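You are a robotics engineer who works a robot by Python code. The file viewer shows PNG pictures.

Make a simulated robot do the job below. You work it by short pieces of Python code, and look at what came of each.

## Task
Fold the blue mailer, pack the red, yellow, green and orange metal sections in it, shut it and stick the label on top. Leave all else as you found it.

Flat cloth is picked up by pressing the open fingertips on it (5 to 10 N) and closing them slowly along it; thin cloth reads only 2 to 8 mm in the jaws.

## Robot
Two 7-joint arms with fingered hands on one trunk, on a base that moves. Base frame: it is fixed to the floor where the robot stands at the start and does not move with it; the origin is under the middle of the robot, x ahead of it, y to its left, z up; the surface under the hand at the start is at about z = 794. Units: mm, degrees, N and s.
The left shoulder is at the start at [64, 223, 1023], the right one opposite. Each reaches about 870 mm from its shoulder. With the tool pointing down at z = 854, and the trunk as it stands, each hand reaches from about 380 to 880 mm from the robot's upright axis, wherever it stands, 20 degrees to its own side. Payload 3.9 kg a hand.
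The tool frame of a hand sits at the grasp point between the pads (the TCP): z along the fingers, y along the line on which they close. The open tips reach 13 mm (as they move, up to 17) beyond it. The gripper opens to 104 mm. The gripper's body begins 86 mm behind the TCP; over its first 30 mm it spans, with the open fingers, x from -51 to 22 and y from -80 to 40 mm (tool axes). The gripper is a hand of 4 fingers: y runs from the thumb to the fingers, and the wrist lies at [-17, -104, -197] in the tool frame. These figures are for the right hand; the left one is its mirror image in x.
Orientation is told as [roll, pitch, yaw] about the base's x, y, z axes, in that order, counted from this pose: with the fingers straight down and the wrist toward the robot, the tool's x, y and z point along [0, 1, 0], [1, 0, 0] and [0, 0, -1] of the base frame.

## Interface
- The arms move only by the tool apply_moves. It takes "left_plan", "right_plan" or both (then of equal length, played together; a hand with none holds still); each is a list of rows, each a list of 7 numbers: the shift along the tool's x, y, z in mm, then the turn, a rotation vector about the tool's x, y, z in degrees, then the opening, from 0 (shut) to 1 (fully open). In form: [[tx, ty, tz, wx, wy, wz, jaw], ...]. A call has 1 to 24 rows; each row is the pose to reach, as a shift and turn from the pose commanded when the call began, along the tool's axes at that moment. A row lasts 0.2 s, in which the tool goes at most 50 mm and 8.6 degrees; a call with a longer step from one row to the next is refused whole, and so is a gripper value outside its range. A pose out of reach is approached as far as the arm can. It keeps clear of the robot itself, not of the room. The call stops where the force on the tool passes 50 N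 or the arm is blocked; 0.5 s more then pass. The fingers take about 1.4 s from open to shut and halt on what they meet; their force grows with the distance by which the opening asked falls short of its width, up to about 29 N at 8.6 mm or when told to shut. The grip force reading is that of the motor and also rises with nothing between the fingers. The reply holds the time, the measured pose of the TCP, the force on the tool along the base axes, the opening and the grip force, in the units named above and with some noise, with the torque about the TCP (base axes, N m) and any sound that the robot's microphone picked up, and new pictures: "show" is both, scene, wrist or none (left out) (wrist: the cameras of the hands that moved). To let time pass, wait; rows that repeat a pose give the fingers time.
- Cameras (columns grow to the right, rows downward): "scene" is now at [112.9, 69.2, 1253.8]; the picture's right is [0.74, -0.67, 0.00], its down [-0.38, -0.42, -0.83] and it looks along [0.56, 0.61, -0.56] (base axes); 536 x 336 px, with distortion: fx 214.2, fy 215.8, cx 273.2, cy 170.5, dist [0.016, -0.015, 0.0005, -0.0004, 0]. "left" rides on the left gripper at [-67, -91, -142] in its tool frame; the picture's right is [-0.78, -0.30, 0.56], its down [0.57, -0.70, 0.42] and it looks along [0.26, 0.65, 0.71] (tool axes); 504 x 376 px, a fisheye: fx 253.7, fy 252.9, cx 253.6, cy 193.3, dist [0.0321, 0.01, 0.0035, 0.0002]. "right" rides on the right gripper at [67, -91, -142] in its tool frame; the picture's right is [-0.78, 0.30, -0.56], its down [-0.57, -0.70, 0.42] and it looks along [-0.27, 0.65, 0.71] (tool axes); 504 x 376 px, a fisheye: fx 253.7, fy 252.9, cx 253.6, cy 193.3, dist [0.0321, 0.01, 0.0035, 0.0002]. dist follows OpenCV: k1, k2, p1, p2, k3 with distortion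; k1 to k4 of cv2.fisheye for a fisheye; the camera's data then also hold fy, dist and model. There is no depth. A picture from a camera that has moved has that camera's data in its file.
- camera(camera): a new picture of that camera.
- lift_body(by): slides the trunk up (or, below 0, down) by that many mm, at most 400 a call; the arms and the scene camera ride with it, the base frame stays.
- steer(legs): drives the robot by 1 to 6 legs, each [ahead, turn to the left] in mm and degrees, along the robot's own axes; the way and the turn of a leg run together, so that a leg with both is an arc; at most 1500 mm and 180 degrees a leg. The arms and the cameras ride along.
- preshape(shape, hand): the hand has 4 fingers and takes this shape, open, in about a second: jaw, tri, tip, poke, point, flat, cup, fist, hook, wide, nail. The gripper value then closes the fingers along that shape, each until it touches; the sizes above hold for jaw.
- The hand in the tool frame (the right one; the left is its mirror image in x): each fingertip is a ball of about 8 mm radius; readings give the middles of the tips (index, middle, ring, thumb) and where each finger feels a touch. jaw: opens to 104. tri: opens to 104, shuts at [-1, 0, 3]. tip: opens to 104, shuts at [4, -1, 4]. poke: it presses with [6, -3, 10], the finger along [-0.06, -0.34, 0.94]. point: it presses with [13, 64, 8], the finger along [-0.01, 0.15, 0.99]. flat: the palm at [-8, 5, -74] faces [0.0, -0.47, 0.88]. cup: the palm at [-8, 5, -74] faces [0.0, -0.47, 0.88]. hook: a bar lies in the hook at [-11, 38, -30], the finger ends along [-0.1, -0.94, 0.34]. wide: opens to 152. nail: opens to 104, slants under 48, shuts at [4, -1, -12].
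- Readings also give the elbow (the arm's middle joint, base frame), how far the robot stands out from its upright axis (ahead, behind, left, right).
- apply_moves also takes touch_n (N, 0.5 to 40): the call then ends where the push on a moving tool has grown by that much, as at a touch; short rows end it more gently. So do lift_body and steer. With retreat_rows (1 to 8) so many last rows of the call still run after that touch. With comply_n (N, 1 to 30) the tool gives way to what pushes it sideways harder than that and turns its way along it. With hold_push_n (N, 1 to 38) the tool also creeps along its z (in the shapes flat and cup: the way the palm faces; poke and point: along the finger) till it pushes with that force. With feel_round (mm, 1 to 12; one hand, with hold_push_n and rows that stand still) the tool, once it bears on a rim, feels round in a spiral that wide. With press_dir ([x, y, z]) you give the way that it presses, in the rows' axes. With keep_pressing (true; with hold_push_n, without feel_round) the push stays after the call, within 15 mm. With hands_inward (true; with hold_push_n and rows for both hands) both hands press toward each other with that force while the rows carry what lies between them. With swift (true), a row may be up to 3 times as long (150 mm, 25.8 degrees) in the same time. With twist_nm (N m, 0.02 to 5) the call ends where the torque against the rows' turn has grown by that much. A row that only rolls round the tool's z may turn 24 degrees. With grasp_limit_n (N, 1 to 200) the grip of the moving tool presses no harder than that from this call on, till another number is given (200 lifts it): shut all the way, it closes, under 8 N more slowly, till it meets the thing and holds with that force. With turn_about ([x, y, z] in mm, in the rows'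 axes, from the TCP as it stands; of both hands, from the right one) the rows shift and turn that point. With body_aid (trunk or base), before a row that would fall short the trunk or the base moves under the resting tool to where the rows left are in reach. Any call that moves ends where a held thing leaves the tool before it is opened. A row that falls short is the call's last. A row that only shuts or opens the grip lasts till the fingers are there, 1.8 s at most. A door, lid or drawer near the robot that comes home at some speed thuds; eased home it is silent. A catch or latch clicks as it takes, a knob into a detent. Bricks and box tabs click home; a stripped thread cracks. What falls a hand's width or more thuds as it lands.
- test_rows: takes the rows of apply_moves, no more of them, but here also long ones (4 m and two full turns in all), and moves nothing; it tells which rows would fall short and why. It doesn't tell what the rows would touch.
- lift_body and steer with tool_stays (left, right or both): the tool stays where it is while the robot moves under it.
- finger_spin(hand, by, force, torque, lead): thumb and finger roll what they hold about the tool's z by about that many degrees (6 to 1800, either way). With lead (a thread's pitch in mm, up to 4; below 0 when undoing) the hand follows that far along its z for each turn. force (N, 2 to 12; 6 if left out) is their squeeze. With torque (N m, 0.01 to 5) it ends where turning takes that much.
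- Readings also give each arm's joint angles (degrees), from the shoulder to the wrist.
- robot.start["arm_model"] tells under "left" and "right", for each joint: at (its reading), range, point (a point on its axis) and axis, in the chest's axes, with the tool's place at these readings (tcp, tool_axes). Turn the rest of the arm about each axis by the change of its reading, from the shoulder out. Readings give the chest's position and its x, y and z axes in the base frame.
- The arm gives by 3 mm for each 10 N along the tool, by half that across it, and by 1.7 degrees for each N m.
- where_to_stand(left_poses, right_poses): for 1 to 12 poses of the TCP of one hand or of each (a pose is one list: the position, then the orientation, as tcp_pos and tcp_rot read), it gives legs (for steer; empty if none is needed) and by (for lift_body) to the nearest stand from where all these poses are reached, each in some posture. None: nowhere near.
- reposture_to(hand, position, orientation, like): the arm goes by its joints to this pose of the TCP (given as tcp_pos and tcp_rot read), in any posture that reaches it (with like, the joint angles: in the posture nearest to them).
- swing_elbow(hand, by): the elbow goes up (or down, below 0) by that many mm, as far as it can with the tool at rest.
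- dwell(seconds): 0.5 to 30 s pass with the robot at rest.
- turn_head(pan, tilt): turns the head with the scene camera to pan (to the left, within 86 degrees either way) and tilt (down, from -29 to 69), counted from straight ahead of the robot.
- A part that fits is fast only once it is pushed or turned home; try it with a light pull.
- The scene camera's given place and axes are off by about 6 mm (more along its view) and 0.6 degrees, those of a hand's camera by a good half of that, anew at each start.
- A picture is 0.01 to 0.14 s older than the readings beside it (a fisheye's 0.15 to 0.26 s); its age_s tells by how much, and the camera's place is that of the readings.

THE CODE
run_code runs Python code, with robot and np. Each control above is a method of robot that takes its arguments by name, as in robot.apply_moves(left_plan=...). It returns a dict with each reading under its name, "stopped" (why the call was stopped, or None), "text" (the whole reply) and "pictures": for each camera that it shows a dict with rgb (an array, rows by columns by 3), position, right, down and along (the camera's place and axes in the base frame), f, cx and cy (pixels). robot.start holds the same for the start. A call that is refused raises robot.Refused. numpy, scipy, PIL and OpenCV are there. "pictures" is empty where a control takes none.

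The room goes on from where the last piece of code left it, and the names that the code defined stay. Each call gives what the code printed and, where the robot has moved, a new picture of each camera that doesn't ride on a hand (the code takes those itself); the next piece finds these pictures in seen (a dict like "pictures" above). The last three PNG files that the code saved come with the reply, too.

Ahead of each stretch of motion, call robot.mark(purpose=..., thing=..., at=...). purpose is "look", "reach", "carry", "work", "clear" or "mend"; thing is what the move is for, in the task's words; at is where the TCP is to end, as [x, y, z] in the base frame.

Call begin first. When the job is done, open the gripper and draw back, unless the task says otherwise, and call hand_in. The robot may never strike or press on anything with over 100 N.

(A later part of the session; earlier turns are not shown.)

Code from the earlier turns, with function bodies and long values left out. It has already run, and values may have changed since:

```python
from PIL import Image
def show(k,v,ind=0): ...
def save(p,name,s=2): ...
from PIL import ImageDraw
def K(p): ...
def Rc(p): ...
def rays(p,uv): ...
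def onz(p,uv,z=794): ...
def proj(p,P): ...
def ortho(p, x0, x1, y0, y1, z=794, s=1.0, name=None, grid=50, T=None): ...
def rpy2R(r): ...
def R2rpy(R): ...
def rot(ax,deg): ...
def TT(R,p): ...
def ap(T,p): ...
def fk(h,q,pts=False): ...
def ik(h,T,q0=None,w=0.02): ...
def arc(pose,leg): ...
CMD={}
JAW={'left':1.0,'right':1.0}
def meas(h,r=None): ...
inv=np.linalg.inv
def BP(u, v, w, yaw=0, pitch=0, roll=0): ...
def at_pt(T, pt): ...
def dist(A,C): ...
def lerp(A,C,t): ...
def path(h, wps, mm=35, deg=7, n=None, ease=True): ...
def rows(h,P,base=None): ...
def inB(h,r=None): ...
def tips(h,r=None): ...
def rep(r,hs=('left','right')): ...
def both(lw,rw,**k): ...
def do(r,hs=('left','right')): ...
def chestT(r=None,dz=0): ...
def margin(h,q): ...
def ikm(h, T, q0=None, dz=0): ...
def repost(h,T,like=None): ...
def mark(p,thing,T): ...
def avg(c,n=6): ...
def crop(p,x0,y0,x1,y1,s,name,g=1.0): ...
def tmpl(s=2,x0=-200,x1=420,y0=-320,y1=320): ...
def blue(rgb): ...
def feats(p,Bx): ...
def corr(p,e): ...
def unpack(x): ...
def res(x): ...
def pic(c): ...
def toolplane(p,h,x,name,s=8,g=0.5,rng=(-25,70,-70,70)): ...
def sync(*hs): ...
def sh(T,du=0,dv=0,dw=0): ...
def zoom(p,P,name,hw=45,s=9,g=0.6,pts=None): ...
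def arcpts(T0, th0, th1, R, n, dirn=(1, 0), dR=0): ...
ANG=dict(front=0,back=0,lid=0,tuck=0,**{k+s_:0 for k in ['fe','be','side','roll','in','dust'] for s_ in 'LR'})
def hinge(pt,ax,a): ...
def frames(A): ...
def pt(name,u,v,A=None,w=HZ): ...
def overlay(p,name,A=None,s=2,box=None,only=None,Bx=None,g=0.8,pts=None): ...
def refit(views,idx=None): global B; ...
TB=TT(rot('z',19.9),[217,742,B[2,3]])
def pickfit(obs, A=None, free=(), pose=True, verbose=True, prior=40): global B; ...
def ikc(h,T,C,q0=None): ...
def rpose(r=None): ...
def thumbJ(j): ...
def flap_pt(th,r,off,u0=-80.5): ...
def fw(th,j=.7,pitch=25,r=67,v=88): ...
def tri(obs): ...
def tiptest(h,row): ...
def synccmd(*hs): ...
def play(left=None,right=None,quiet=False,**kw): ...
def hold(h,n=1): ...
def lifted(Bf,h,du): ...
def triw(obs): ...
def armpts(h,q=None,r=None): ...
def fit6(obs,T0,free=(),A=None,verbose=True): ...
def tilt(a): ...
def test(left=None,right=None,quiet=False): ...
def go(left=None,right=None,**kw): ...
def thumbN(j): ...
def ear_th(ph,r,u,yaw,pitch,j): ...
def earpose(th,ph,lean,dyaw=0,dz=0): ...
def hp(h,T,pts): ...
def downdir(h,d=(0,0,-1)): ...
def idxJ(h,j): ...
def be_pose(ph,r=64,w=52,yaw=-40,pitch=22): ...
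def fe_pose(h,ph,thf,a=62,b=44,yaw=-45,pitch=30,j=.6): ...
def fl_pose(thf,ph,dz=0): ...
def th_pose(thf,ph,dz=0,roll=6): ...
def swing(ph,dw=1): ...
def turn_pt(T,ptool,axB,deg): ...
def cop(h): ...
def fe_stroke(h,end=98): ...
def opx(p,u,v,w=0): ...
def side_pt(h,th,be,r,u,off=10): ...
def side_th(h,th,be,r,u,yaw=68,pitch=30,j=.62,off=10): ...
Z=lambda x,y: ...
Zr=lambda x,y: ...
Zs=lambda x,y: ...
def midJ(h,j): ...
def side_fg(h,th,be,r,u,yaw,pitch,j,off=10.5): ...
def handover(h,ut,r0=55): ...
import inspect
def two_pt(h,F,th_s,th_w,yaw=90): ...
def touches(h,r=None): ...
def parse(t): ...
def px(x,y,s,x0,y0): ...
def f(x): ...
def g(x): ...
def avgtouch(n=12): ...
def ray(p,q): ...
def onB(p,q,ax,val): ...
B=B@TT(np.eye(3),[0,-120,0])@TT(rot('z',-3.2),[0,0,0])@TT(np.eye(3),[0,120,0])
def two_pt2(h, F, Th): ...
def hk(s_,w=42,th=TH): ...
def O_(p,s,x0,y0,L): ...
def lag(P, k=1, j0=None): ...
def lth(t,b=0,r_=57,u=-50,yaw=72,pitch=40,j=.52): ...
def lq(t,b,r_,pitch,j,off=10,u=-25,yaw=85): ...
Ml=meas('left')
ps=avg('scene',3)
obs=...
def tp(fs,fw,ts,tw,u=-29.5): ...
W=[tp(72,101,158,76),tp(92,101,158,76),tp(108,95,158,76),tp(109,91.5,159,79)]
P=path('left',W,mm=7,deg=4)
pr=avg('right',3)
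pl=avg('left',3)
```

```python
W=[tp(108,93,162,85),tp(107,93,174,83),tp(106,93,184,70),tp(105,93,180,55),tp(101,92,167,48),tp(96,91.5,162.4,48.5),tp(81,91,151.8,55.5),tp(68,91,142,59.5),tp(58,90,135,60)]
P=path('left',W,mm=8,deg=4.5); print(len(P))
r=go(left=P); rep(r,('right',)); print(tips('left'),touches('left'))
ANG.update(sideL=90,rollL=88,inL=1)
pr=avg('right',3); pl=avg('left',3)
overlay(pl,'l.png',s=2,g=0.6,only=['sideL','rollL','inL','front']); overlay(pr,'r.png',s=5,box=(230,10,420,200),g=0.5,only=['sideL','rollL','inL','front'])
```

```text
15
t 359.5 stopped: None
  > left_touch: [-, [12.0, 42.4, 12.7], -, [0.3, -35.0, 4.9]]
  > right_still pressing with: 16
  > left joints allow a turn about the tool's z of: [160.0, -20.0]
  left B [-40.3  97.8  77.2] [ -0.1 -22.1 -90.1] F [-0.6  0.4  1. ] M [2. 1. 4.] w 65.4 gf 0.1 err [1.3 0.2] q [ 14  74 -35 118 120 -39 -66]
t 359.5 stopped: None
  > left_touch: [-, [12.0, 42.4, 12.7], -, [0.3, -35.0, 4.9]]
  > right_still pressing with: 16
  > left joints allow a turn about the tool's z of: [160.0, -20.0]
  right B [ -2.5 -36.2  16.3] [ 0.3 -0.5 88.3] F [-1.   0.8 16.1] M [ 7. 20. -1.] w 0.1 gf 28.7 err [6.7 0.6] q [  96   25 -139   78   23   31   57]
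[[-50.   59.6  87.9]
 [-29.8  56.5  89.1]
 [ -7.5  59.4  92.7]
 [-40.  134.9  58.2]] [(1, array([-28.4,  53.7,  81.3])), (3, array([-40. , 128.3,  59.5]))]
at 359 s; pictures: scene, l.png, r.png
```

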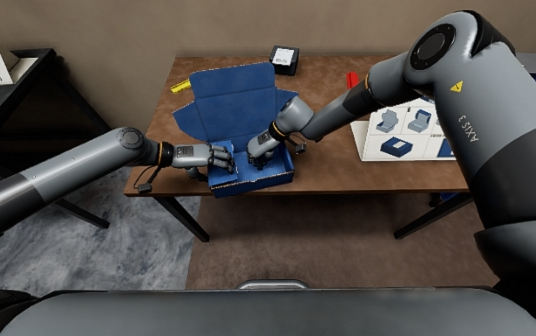

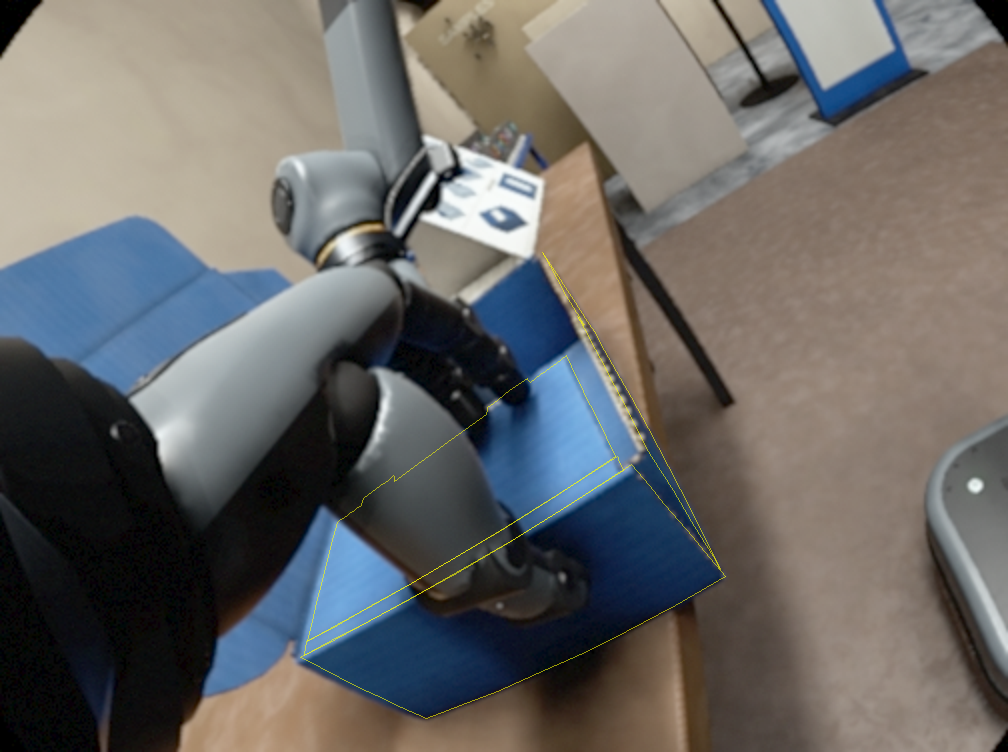

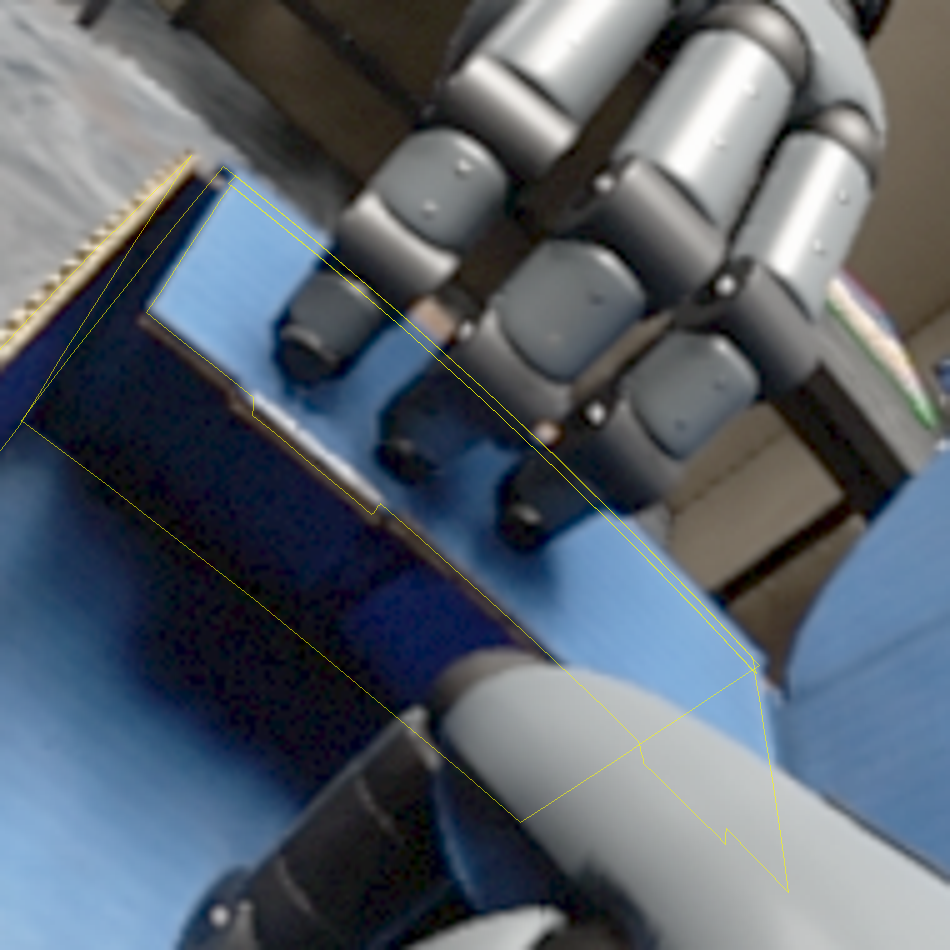

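```python
def fpos(b,r_,off=9.5):
    a=np.radians(b-90); return 116.75-r_*np.cos(a)-off*np.sin(a), 80-r_*np.sin(a)+off*np.cos(a)
W=[tp(*fpos(b,r_),ts,tw) for b,r_,ts,tw in [(100,59,135,56),(112,58,134.5,51),(125,56,134,44),(138,55,134,37),(151,54,133.5,31),(163,53,133,27)]]
T=BP(-41,120,28,-90,3)
P=path('left',W,mm=8,deg=4); print(len(P))
r=go(left=lag(P,1),grasp_limit_n=200); rep(r,('right',)); print(tips('left'),touches('left'))
r=go(left=path('left',[(T,0.05)],n=4,ease=False)+[(T,0.0)],grasp_limit_n=14); print(tips('left'),touches('left'))
ANG.update(sideL=90,rollL=90,inL=90)
pr=avg('right',6); pl=avg('left',3); ps=avg('scene',3)
overlay(pl,'l.png',s=2,g=0.6,only=['sideL','rollL','inL','front']); overlay(pr,'r.png',s=5,box=(230,10,420,200),g=0.5,only=['sideL','rollL','inL','front']);overlay(ps,'s.png',s=5,box=(125,55,315,205))
```

```text
8
t 361.8 stopped: None
  > left_touch: [[-8.0, 13.3, 4.4], [11.3, 12.6, 3.1], [31.2, 11.5, 2.0], [1.5, -11.4, 2.5]]
  > right_still pressing with: 16
  > left joints allow a turn about the tool's z of: [170.0, -10.0]
  left B [-39.6 115.2  35.7] [  0.2  -8.  -89.8] F [-1.1  7.1  9.9] M [8. 2. 7.] w 26.4 gf 17.9 err [3.6 0.6] q [ 24  75 -49 119  99 -38 -48]
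t 361.8 stopped: None
  > left_touch: [[-8.0, 13.3, 4.4], [11.3, 12.6, 3.1], [31.2, 11.5, 2.0], [1.5, -11.4, 2.5]]
  > right_still pressing with: 16
  > left joints allow a turn about the tool's z of: [170.0, -10.0]
  right B [ -2.5 -36.1  16.2] [ 0.1 -0.4 88.3] F [-1.9  0.8 15.4] M [ 2. 15. -2.] w 0.1 gf 28.9 err [6.7 0.4] q [  96   25 -139   78   23   31   57]
[[-47.   97.4  35.8]
 [-28.6  96.   37. ]
 [ -8.5  96.7  38. ]
 [-38.  131.8  32.2]] [(0, array([-47.6, 101.4,  33.1])), (1, array([-28.3, 102.3,  34.4])), (2, array([ -8.4, 103.6,  35.4])), (3, array([-38.2, 126.1,  31.6]))]
t 362.9 stopped: None
  > left_touch: [[-8.1, 13.0, 3.7], [10.4, 13.5, 4.2], [30.9, 13.1, 2.7], [1.3, -10.5, 2.0]]
  > right_still pressing with: 16
  > left joints allow a turn about the tool's z of: [180.0, -160.0]
  left B [-39.4 115.5  35.2] [  0.5  -3.4 -90.2] F [-0.9 -1.3 16.6] M [-10.  -1.  -7.] w 26.4 gf 14.3 err [8.6 0.7] q [ 26  75 -52 121  92 -40 -42]
[[-46.9  97.8  33.9]
 [-28.5  96.2  35. ]
 [ -8.5  97.7  37. ]
 [-39.5 132.4  32.1]] [(0, array([-47.5, 102.3,  32.2])), (1, array([-29. , 101.8,  31.9])), (2, array([ -8.6, 102.2,  33.5])), (3, array([-38.1, 125.9,  32.6]))]
at 369 s; pictures: scene, l.png, r.png, s.png
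```

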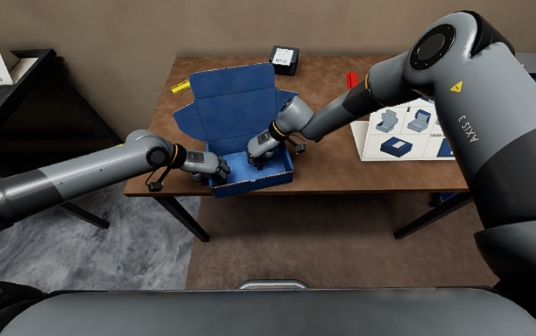

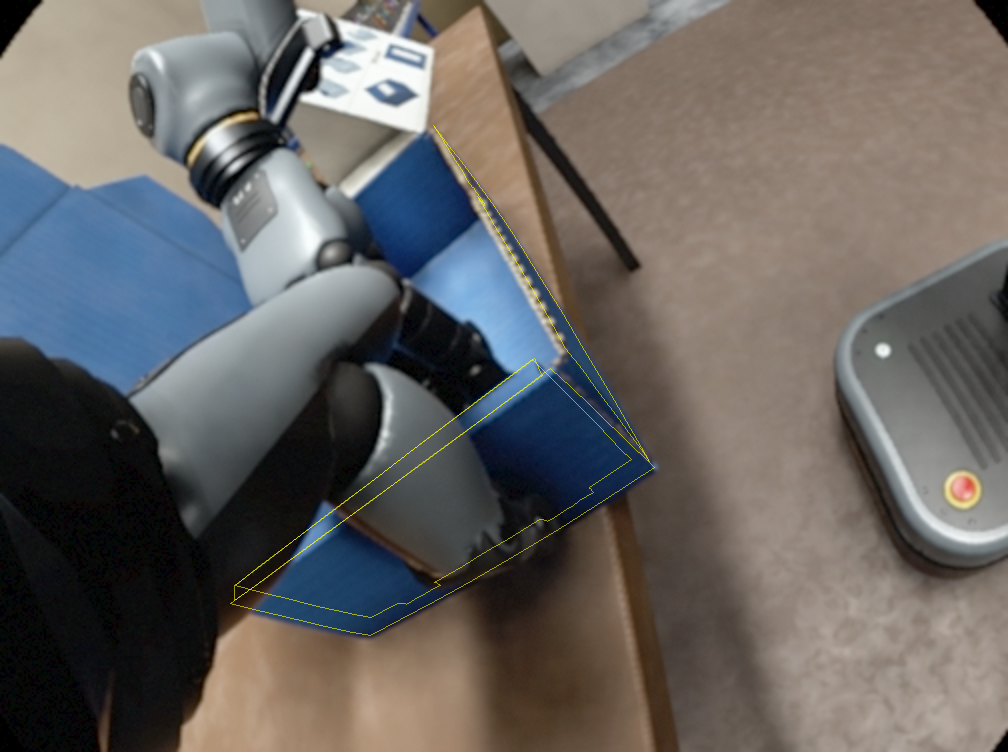

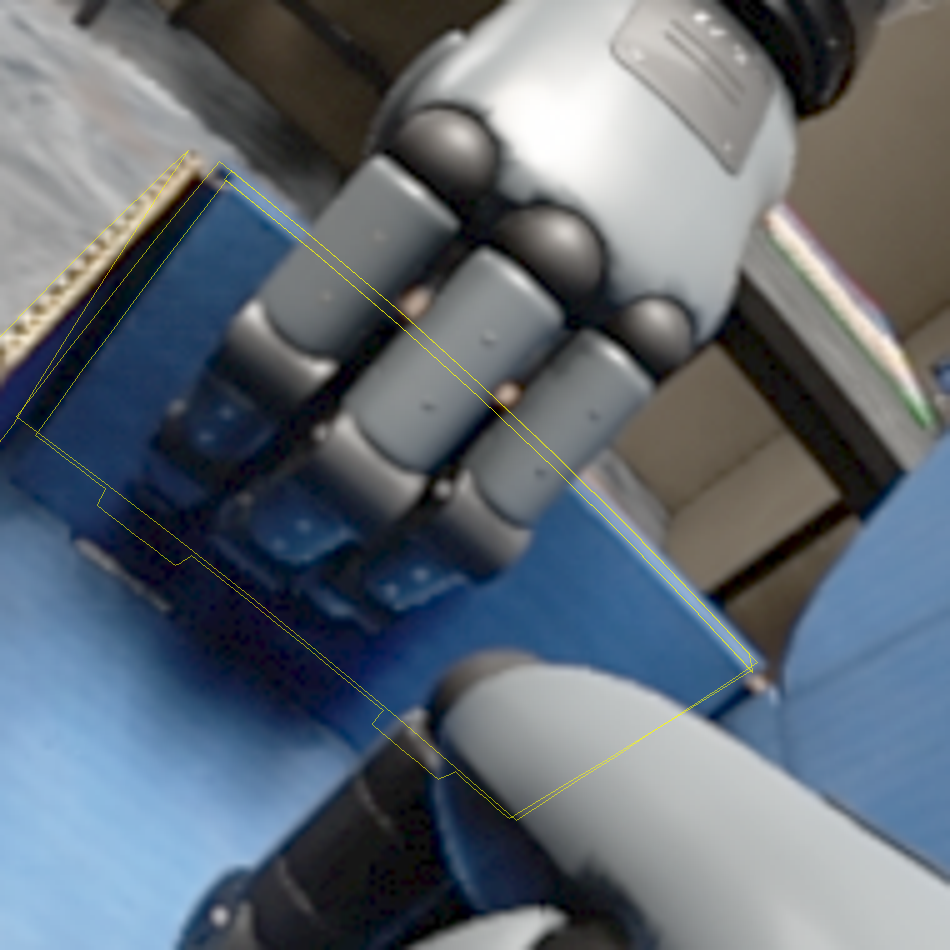

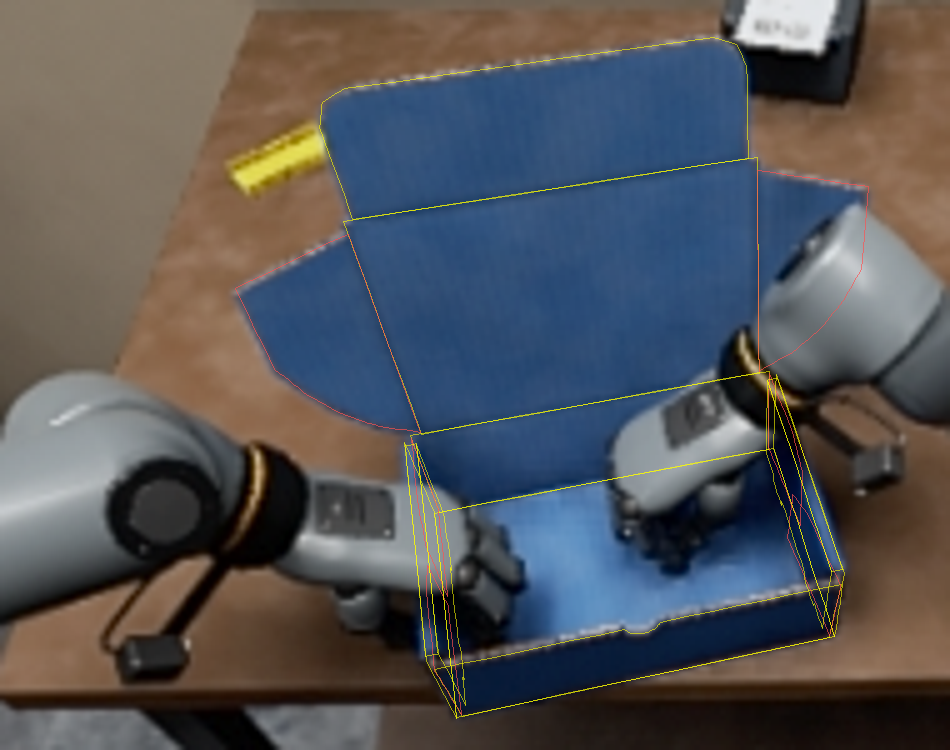

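```python
T=BP(-40,120,34.5,-90,4)
r=go(left=path('left',[(T,0.0)],n=4,ease=False)+[(T,0.0)]*2,grasp_limit_n=200); rep(r,('right',)); print(tips('left'),touches('left'))
pr=avg('right',8); pl=avg('left',3)
overlay(pl,'l.png',s=4,box=(200,130,360,300),g=0.6,only=['sideL','rollL','front']); crop(pr,220,10,420,200,5,'r.png',0.45)
```

```text
t 373.2 stopped: None
  > left_mean force: [-0.6, 0.03, 2.71]
  > left_touch: [[-7.9, 6.3, 2.0], [11.3, 6.0, 0.0], -, [-0.6, -3.7, 1.1]]
  > right_mean force: [-1.56, 0.19, 16.22]
  > right_still pressing with: 16
  > left joints allow a turn about the tool's z of: [170.0, -160.0]
  left B [-39.8 120.6  33.6] [  0.   -3.9 -90.1] F [-0.9  2.8  2.5] M [1. 3. 1.] w 14.2 gf 29.2 err [1.1 0.1] q [ 25  75 -51 120  94 -40 -43]
t 373.2 stopped: None
  > left_mean force: [-0.6, 0.03, 2.71]
  > left_touch: [[-7.9, 6.3, 2.0], [11.3, 6.0, 0.0], -, [-0.6, -3.7, 1.1]]
  > right_mean force: [-1.56, 0.19, 16.22]
  > right_still pressing with: 16
  > left joints allow a turn about the tool's z of: [170.0, -160.0]
  right B [ -2.2 -38.2  16.7] [ 0.2 -0.4 88.3] F [-0.4 -0.3 16.6] M [ 3. 17.  4.] w 0.1 gf 28.8 err [6.6 0.4] q [  96   25 -139   78   23   31   57]
[[-47.2 109.3  32.2]
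 [-29.2 109.6  33.9]
 [ -8.4 107.5  35.3]
 [-39.2 130.1  32.5]] [(0, array([-47.7, 114.2,  32. ])), (1, array([-28.5, 114.6,  34. ])), (3, array([-40.4, 124.2,  32.2]))]
at 373 s; pictures: scene, l.png, r.png
```

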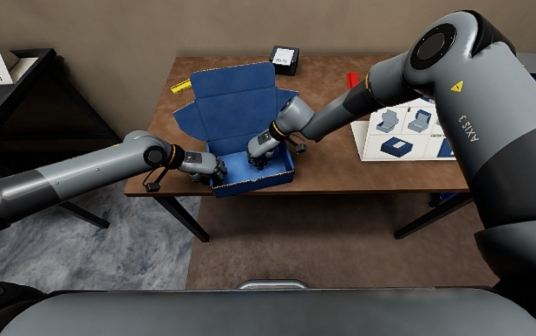

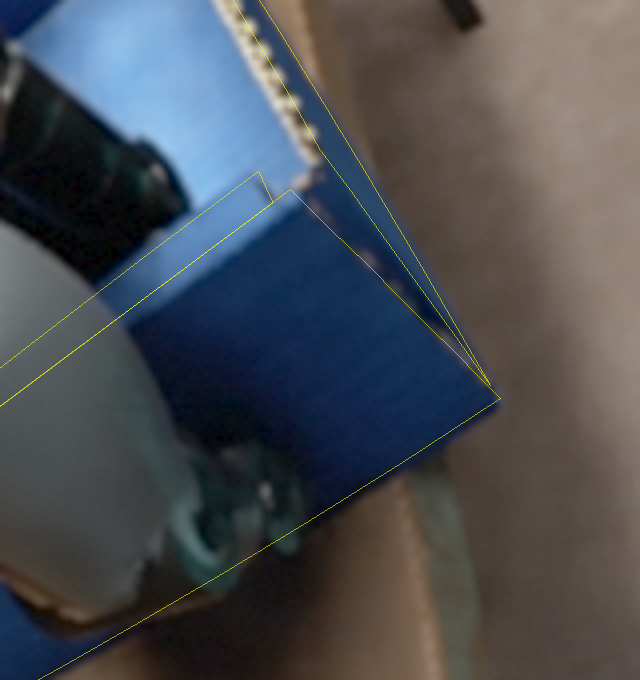

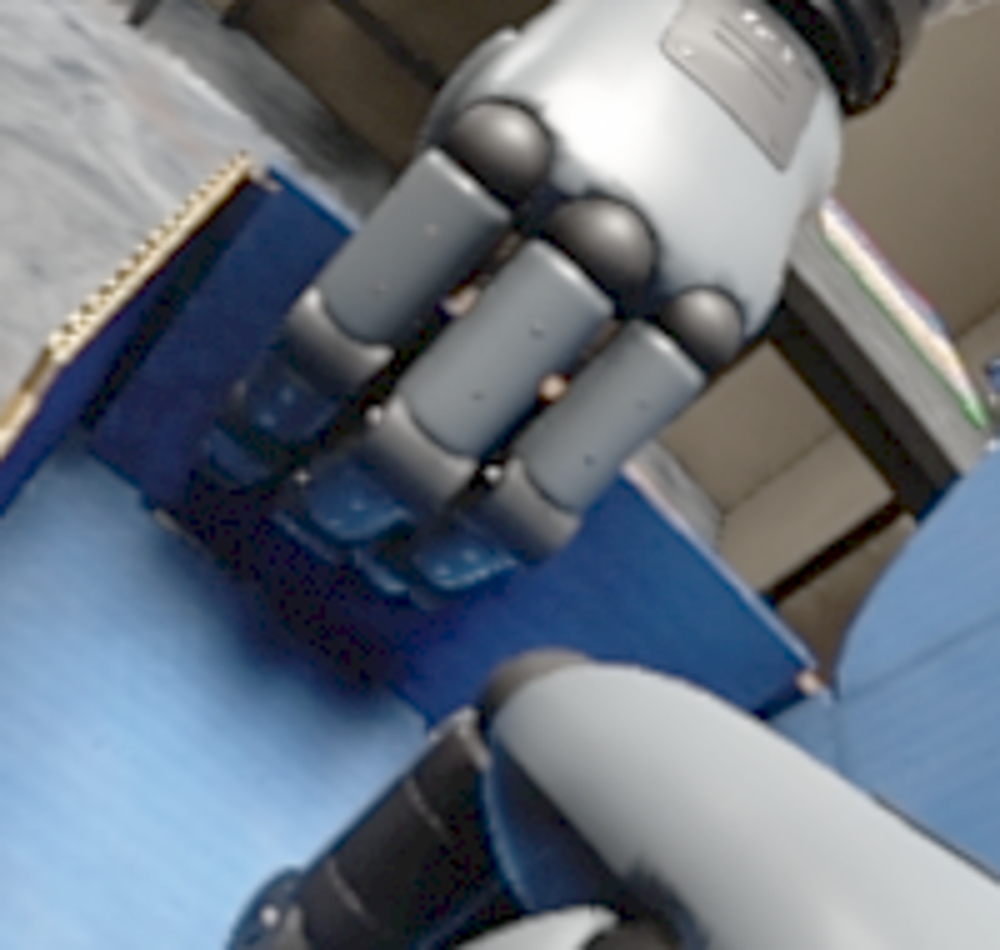

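```python
synccmd('right'); Mr=meas('right'); j=.78
TRp=at_pt(BP(47,114.5,82+9+6,85,6,0),midJ('right',j))
print(np.round(ap(inv(B)@TRp,np.array([[-35,38,-68],[-51,20,-80],[-51,-40,-129],[-35,55,-25],[-35,48,0],[11,48,3],[22,38,-68],[0,-49,2],[67,-91,-142]]))))
rw=[sh(Mr,0,0,22),(BP(12,-12,78,87,3),0.2),(sh(TRp,-3,-30,16),0.7),(sh(TRp,0,-4,8),j),(TRp,j)]
mark('reach','blue mailer: top of the left side wall',TRp)
r=go(right=path('right',rw,mm=24)); rep(r,('left',)); print(tips('right'),touches('right'),touches('left'))
pr=avg('right',6); pl=avg('left',4)
overlay(pr,'r.png',s=2,g=0.5,only=['sideL','rollL','inL','front','back'],pts=tips('right')); overlay(pl,'l.png',s=2,g=0.6,only=['sideL','rollL','front'],pts=tips('right'))
```

```text
[[ 69.  95. 168.]
 [ 84.  74. 178.]
 [ 78.  10. 220.]
 [ 71. 116. 127.]
 [ 71. 112. 101.]
 [ 25. 116.  98.]
 [ 13. 100. 168.]
 [ 28.  19.  89.]
 [-44. -32. 228.]]
t 375.8 stopped: None
  > left_touch: [[-7.7, 5.3, 3.3], [10.8, 5.5, 1.3], [30.3, 5.0, -0.7], [1.2, -4.5, 2.0]]
  > right joints allow a turn about the tool's z of: [150.0, -50.0]
  right B [31.1 67.2 95.6] [-0.1 -6.1 85.1] F [ 0.7 -0.6  0.3] M [-1. -5.  1.] w 61.1 gf 0.0 err [0.8 0.2] q [ 101   20 -130   75   22   31   71]
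t 375.8 stopped: None
  > left_touch: [[-7.7, 5.3, 3.3], [10.8, 5.5, 1.3], [30.3, 5.0, -0.7], [1.2, -4.5, 2.0]]
  > right joints allow a turn about the tool's z of: [150.0, -50.0]
  left B [-38.2 121.2  35.7] [  0.2  -4.1 -90.3] F [-0.6  0.4  3.6] M [ 4. -4. -5.] w 10.8 gf 29.1 err [2.4 0.4] q [ 25  75 -51 120  94 -40 -43]
[[ 24.7 108.1  94.9]
 [ 45.5 106.4  96.5]
 [ 67.4 103.9  98. ]
 [ 27.4  28.1  88.2]] [] [(0, array([-46. , 115.7,  32.7])), (1, array([-27.5, 115.5,  34.8])), (2, array([ -8. , 116.1,  36.8])), (3, array([-37. , 125.5,  33.4]))]
at 376 s; pictures: scene, r.png, l.png
```

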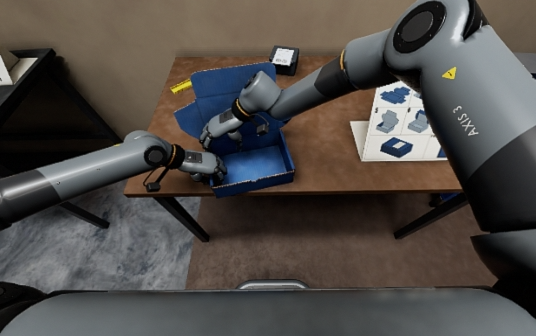

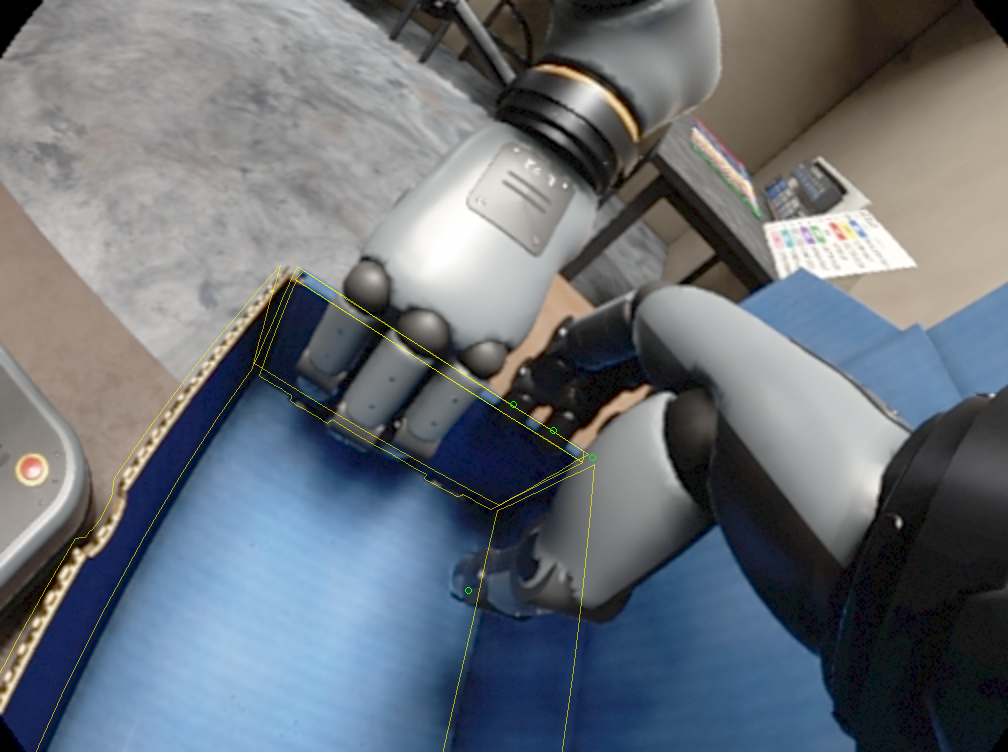

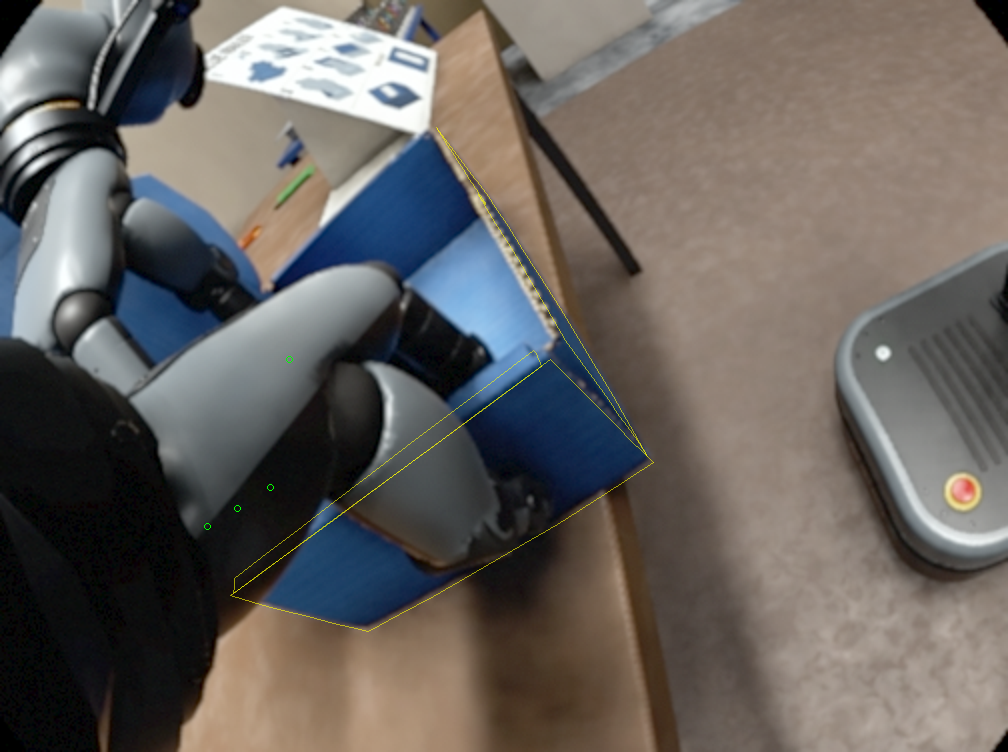

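```python
mark('work','blue mailer: press the left wall top down till the tabs click',sh(CMD['right'],0,0,-8))
r=play(right=hold('right',8),hold_push_n=33,press_dir=downdir('right')); rep(r,('left',)); print(tips('right'),touches('right'),touches('left'))
if 'click' not in r['text']:
    r=play(left=hold('left',3),grasp_limit_n=5); rep(r,('right',)); print(tips('right'),touches('right'),touches('left'))
pr=avg('right',8); crop(pr,110,120,310,280,5,'r.png',0.45)
```

```text
t 378.0 stopped: None
  > left_mean force: [1.47, 3.99, 2.02]
  > left_touch: [[-8.5, 3.3, 3.0], [10.9, 4.2, 0.7], [30.1, 3.1, -0.8], [1.2, -6.0, 0.5]]
  > right_mean force: [-2.44, -3.28, 19.65]
  > right_touch: [[15.8, 54.3, 11.2], [-11.5, 58.7, 11.9], -, -]
  > right joints allow a turn about the tool's z of: [140.0, -40.0]
  > heard: click, click
  right B [29.6 72.4 81.6] [-1.  -9.5 85.9] F [-5.9  1.1 27.6] M [167. -35.  30.] w 87.1 gf 0.2 err [16.4  3.7] q [  96   20 -127   72   22   31   66]
t 378.0 stopped: None
  > left_mean force: [1.47, 3.99, 2.02]
  > left_touch: [[-8.5, 3.3, 3.0], [10.9, 4.2, 0.7], [30.1, 3.1, -0.8], [1.2, -6.0, 0.5]]
  > right_mean force: [-2.44, -3.28, 19.65]
  > right_touch: [[15.8, 54.3, 11.2], [-11.5, 58.7, 11.9], -, -]
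  > right joints allow a turn about the tool's z of: [140.0, -40.0]
  > heard: click, click
  left B [-37.9 120.6  34.6] [  0.4  -4.  -90. ] F [5.  4.3 0.9] M [-5.  8.  3.] w 9.5 gf 28.7 err [2.2 0.4] q [ 25  75 -51 120  94 -40 -44]
[[ 22.9 123.1  85.4]
 [ 44.9 128.6  87.4]
 [ 67.4 117.7  89. ]
 [ 26.2  23.3  70. ]] [(0, array([ 18. , 128.8,  79.2])), (1, array([ 45.6, 131.2,  79.7]))] [(0, array([-46.4, 117.1,  31.8])), (1, array([-27. , 116.3,  34.2])), (2, array([ -7.8, 117.6,  35.8])), (3, array([-36.7, 126.5,  33.7]))]
at 378 s; pictures: scene, r.png
```

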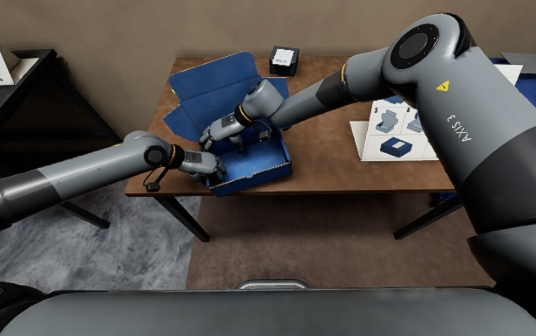

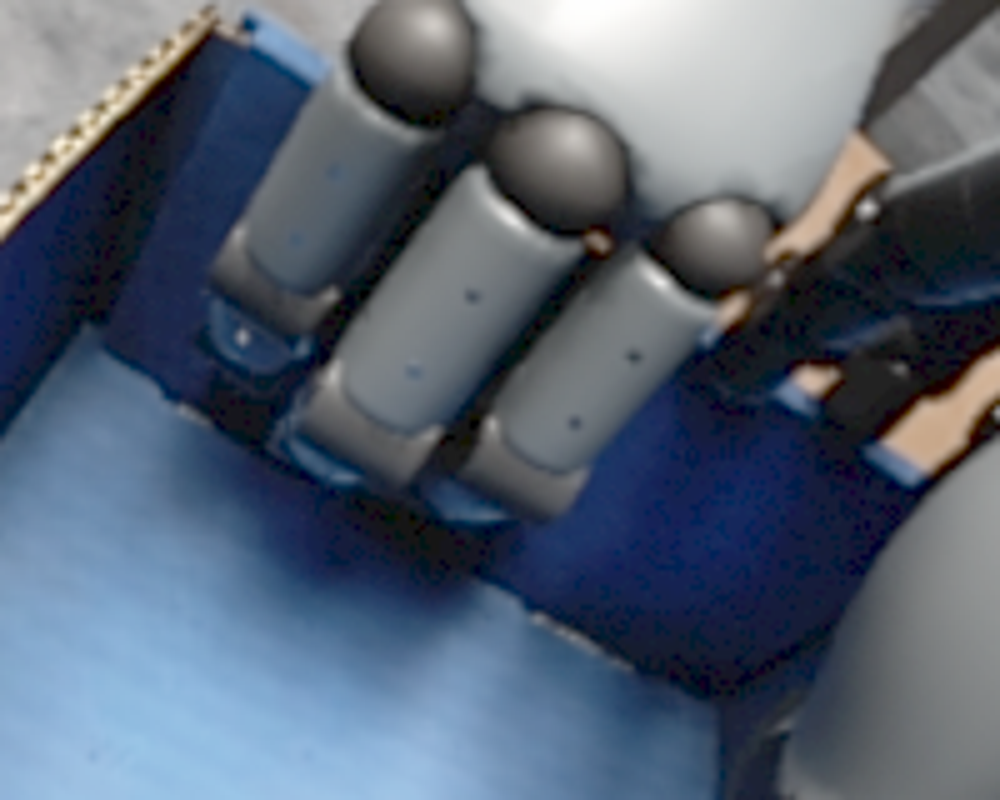

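```python
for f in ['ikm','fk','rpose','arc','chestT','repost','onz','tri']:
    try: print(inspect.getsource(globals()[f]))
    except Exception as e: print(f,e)
am=robot.start['arm_model']['right']; print(am)
print([l for l in robot.start['text'].split('\n') if 'stands' in l or 'trunk' in l or 'chest' in l])
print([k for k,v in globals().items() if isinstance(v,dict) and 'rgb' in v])
def TP(d,a,z=0): return ap(TB,np.array([d,-a,z],float))
def inT(P): q=ap(inv(TB),np.array(P,float)); return q*np.array([1,-1,1])
print(TB)
```

```text
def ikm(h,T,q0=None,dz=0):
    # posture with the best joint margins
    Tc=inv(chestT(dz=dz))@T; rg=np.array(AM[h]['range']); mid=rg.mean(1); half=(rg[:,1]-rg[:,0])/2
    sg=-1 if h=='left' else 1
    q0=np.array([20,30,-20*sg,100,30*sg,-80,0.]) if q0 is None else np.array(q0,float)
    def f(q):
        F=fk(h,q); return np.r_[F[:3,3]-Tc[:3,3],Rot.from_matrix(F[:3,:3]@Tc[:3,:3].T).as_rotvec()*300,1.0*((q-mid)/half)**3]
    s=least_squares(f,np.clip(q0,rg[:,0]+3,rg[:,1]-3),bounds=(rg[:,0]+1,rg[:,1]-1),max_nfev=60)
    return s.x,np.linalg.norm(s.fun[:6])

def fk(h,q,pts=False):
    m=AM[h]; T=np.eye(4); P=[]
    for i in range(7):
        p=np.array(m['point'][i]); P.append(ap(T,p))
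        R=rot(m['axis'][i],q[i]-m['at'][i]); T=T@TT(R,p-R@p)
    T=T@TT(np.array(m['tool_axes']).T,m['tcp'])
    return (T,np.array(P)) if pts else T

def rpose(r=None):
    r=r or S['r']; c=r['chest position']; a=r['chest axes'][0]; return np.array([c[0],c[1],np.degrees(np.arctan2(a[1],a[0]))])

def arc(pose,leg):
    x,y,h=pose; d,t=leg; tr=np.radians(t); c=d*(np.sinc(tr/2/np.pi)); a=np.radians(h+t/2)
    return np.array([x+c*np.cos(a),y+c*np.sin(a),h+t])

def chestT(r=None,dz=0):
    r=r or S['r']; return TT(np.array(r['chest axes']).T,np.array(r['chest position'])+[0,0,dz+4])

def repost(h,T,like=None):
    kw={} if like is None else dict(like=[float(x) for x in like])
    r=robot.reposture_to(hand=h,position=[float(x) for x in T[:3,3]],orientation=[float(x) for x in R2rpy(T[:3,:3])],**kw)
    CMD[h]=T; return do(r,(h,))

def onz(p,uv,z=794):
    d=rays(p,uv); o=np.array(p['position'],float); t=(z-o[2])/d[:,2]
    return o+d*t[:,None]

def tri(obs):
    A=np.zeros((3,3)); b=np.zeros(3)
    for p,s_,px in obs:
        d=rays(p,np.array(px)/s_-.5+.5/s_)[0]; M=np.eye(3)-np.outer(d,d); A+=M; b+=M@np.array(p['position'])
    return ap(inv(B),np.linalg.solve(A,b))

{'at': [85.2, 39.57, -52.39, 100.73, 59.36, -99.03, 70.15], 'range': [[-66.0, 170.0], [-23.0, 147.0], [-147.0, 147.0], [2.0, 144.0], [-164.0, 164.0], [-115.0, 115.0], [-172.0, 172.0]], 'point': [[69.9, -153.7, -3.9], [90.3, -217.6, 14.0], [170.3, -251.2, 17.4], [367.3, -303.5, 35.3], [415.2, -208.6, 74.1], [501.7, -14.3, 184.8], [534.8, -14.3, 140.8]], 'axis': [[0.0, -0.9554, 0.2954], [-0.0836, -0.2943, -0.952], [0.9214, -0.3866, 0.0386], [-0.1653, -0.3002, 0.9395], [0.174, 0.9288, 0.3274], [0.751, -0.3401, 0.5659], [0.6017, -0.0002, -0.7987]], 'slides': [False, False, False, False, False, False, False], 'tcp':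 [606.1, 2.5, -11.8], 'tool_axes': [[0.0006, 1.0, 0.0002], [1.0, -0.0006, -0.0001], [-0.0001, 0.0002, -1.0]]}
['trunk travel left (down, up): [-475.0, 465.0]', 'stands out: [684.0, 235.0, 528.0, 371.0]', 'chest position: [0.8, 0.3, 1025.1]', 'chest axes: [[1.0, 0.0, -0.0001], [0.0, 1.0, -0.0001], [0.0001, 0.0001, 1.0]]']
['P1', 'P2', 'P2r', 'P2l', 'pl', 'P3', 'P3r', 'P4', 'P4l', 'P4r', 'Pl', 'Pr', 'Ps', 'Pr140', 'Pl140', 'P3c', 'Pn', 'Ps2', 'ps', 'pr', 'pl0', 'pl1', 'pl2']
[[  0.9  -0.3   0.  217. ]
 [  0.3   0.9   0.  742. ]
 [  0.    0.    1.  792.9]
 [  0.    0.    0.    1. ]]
at 378 s; pictures: none, as the robot has not moved
```

```python
names=['P1','P2','P2r','P2l','P3','P3r','P4','P4l','P4r','Pl140','Pr140','P3c','Pn','Ps2','Pl','Pr']
im=Image.new('RGB',(4*402,4*300))
for i,n in enumerate(names):
    p=globals()[n]; t=Image.fromarray(p['rgb']); t.thumbnail((400,298)); d=ImageDraw.Draw(t); d.text((3,3),n+' '+str(np.round(inT(p['position']))),fill=(255,255,0)); im.paste(t,(402*(i%4),300*(i//4)))
im.save('all.png')
```

```text
at 378 s; pictures: all.png
```

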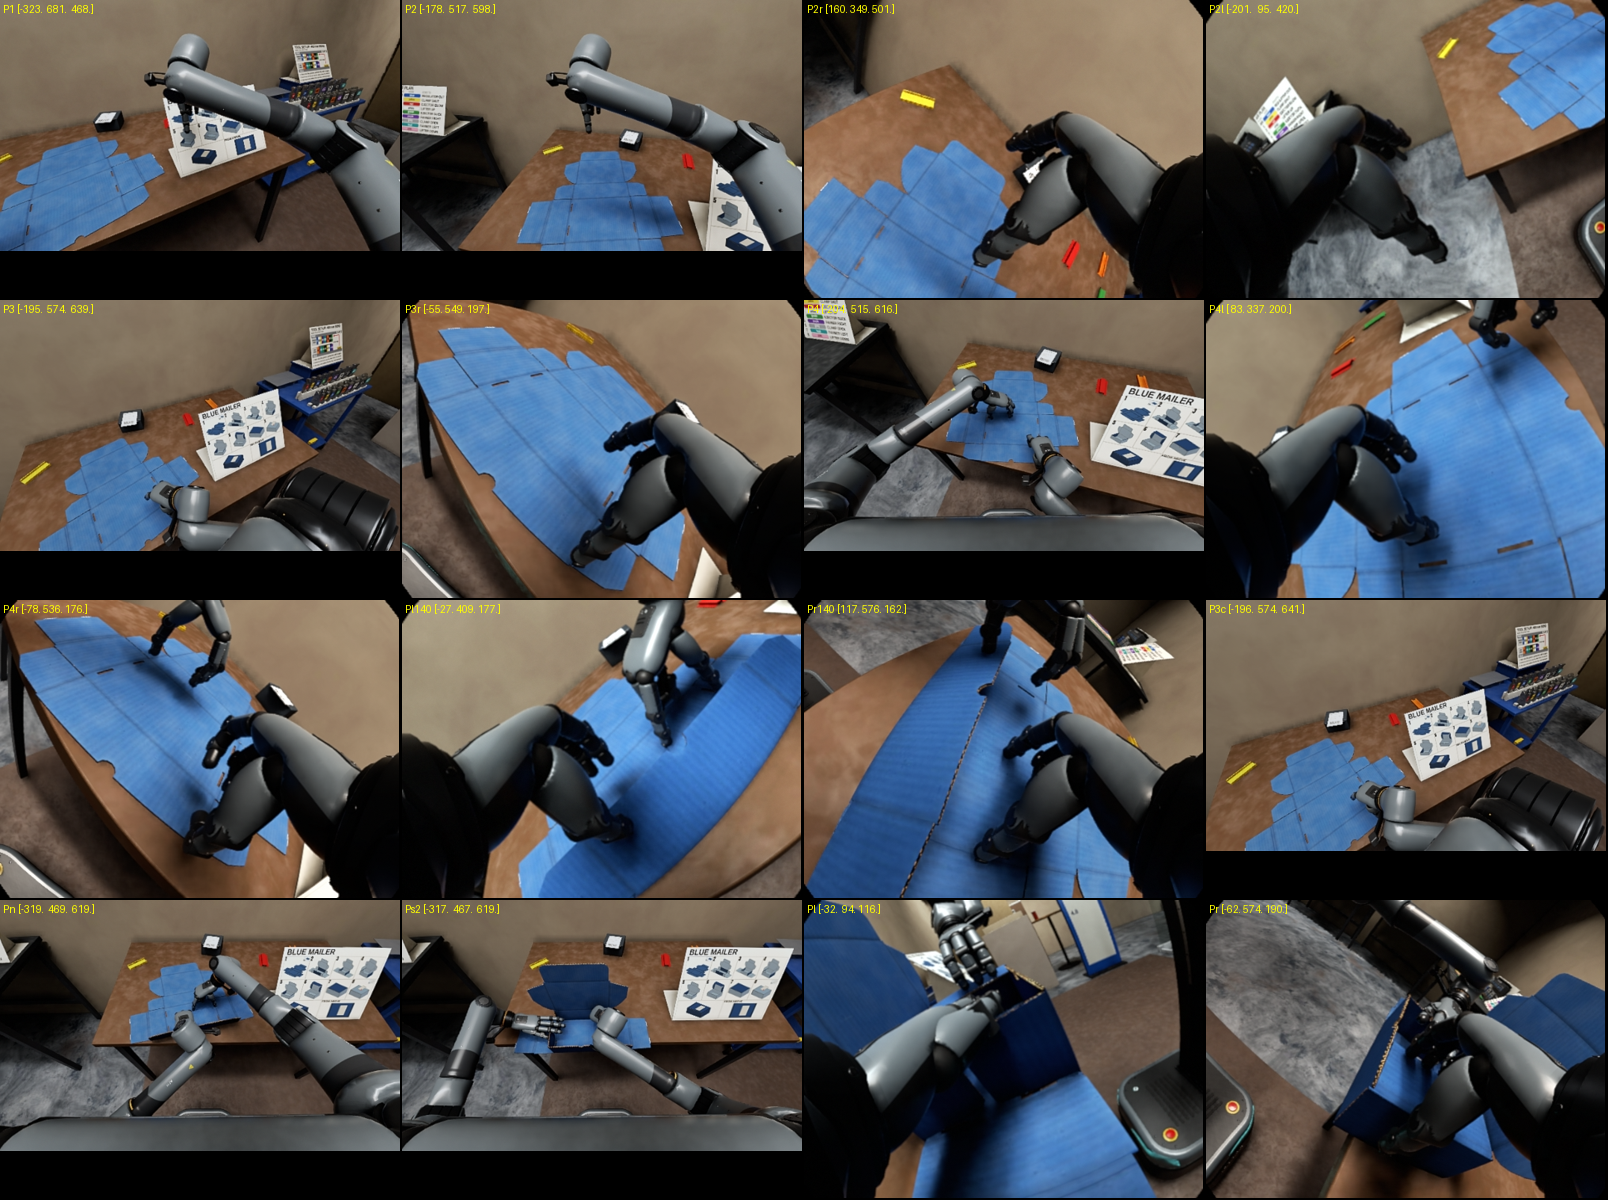

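```python
import inspect
Ps=avg('scene'); Pl=avg('left'); Pr=avg('right')
crop(Ps,0,0,536,336,2,'s.png'); crop(Pl,0,0,504,376,2,'l.png'); crop(Pr,0,0,504,376,2,'r.png')
```

```text
at 378 s; pictures: s.png, l.png, r.png
```

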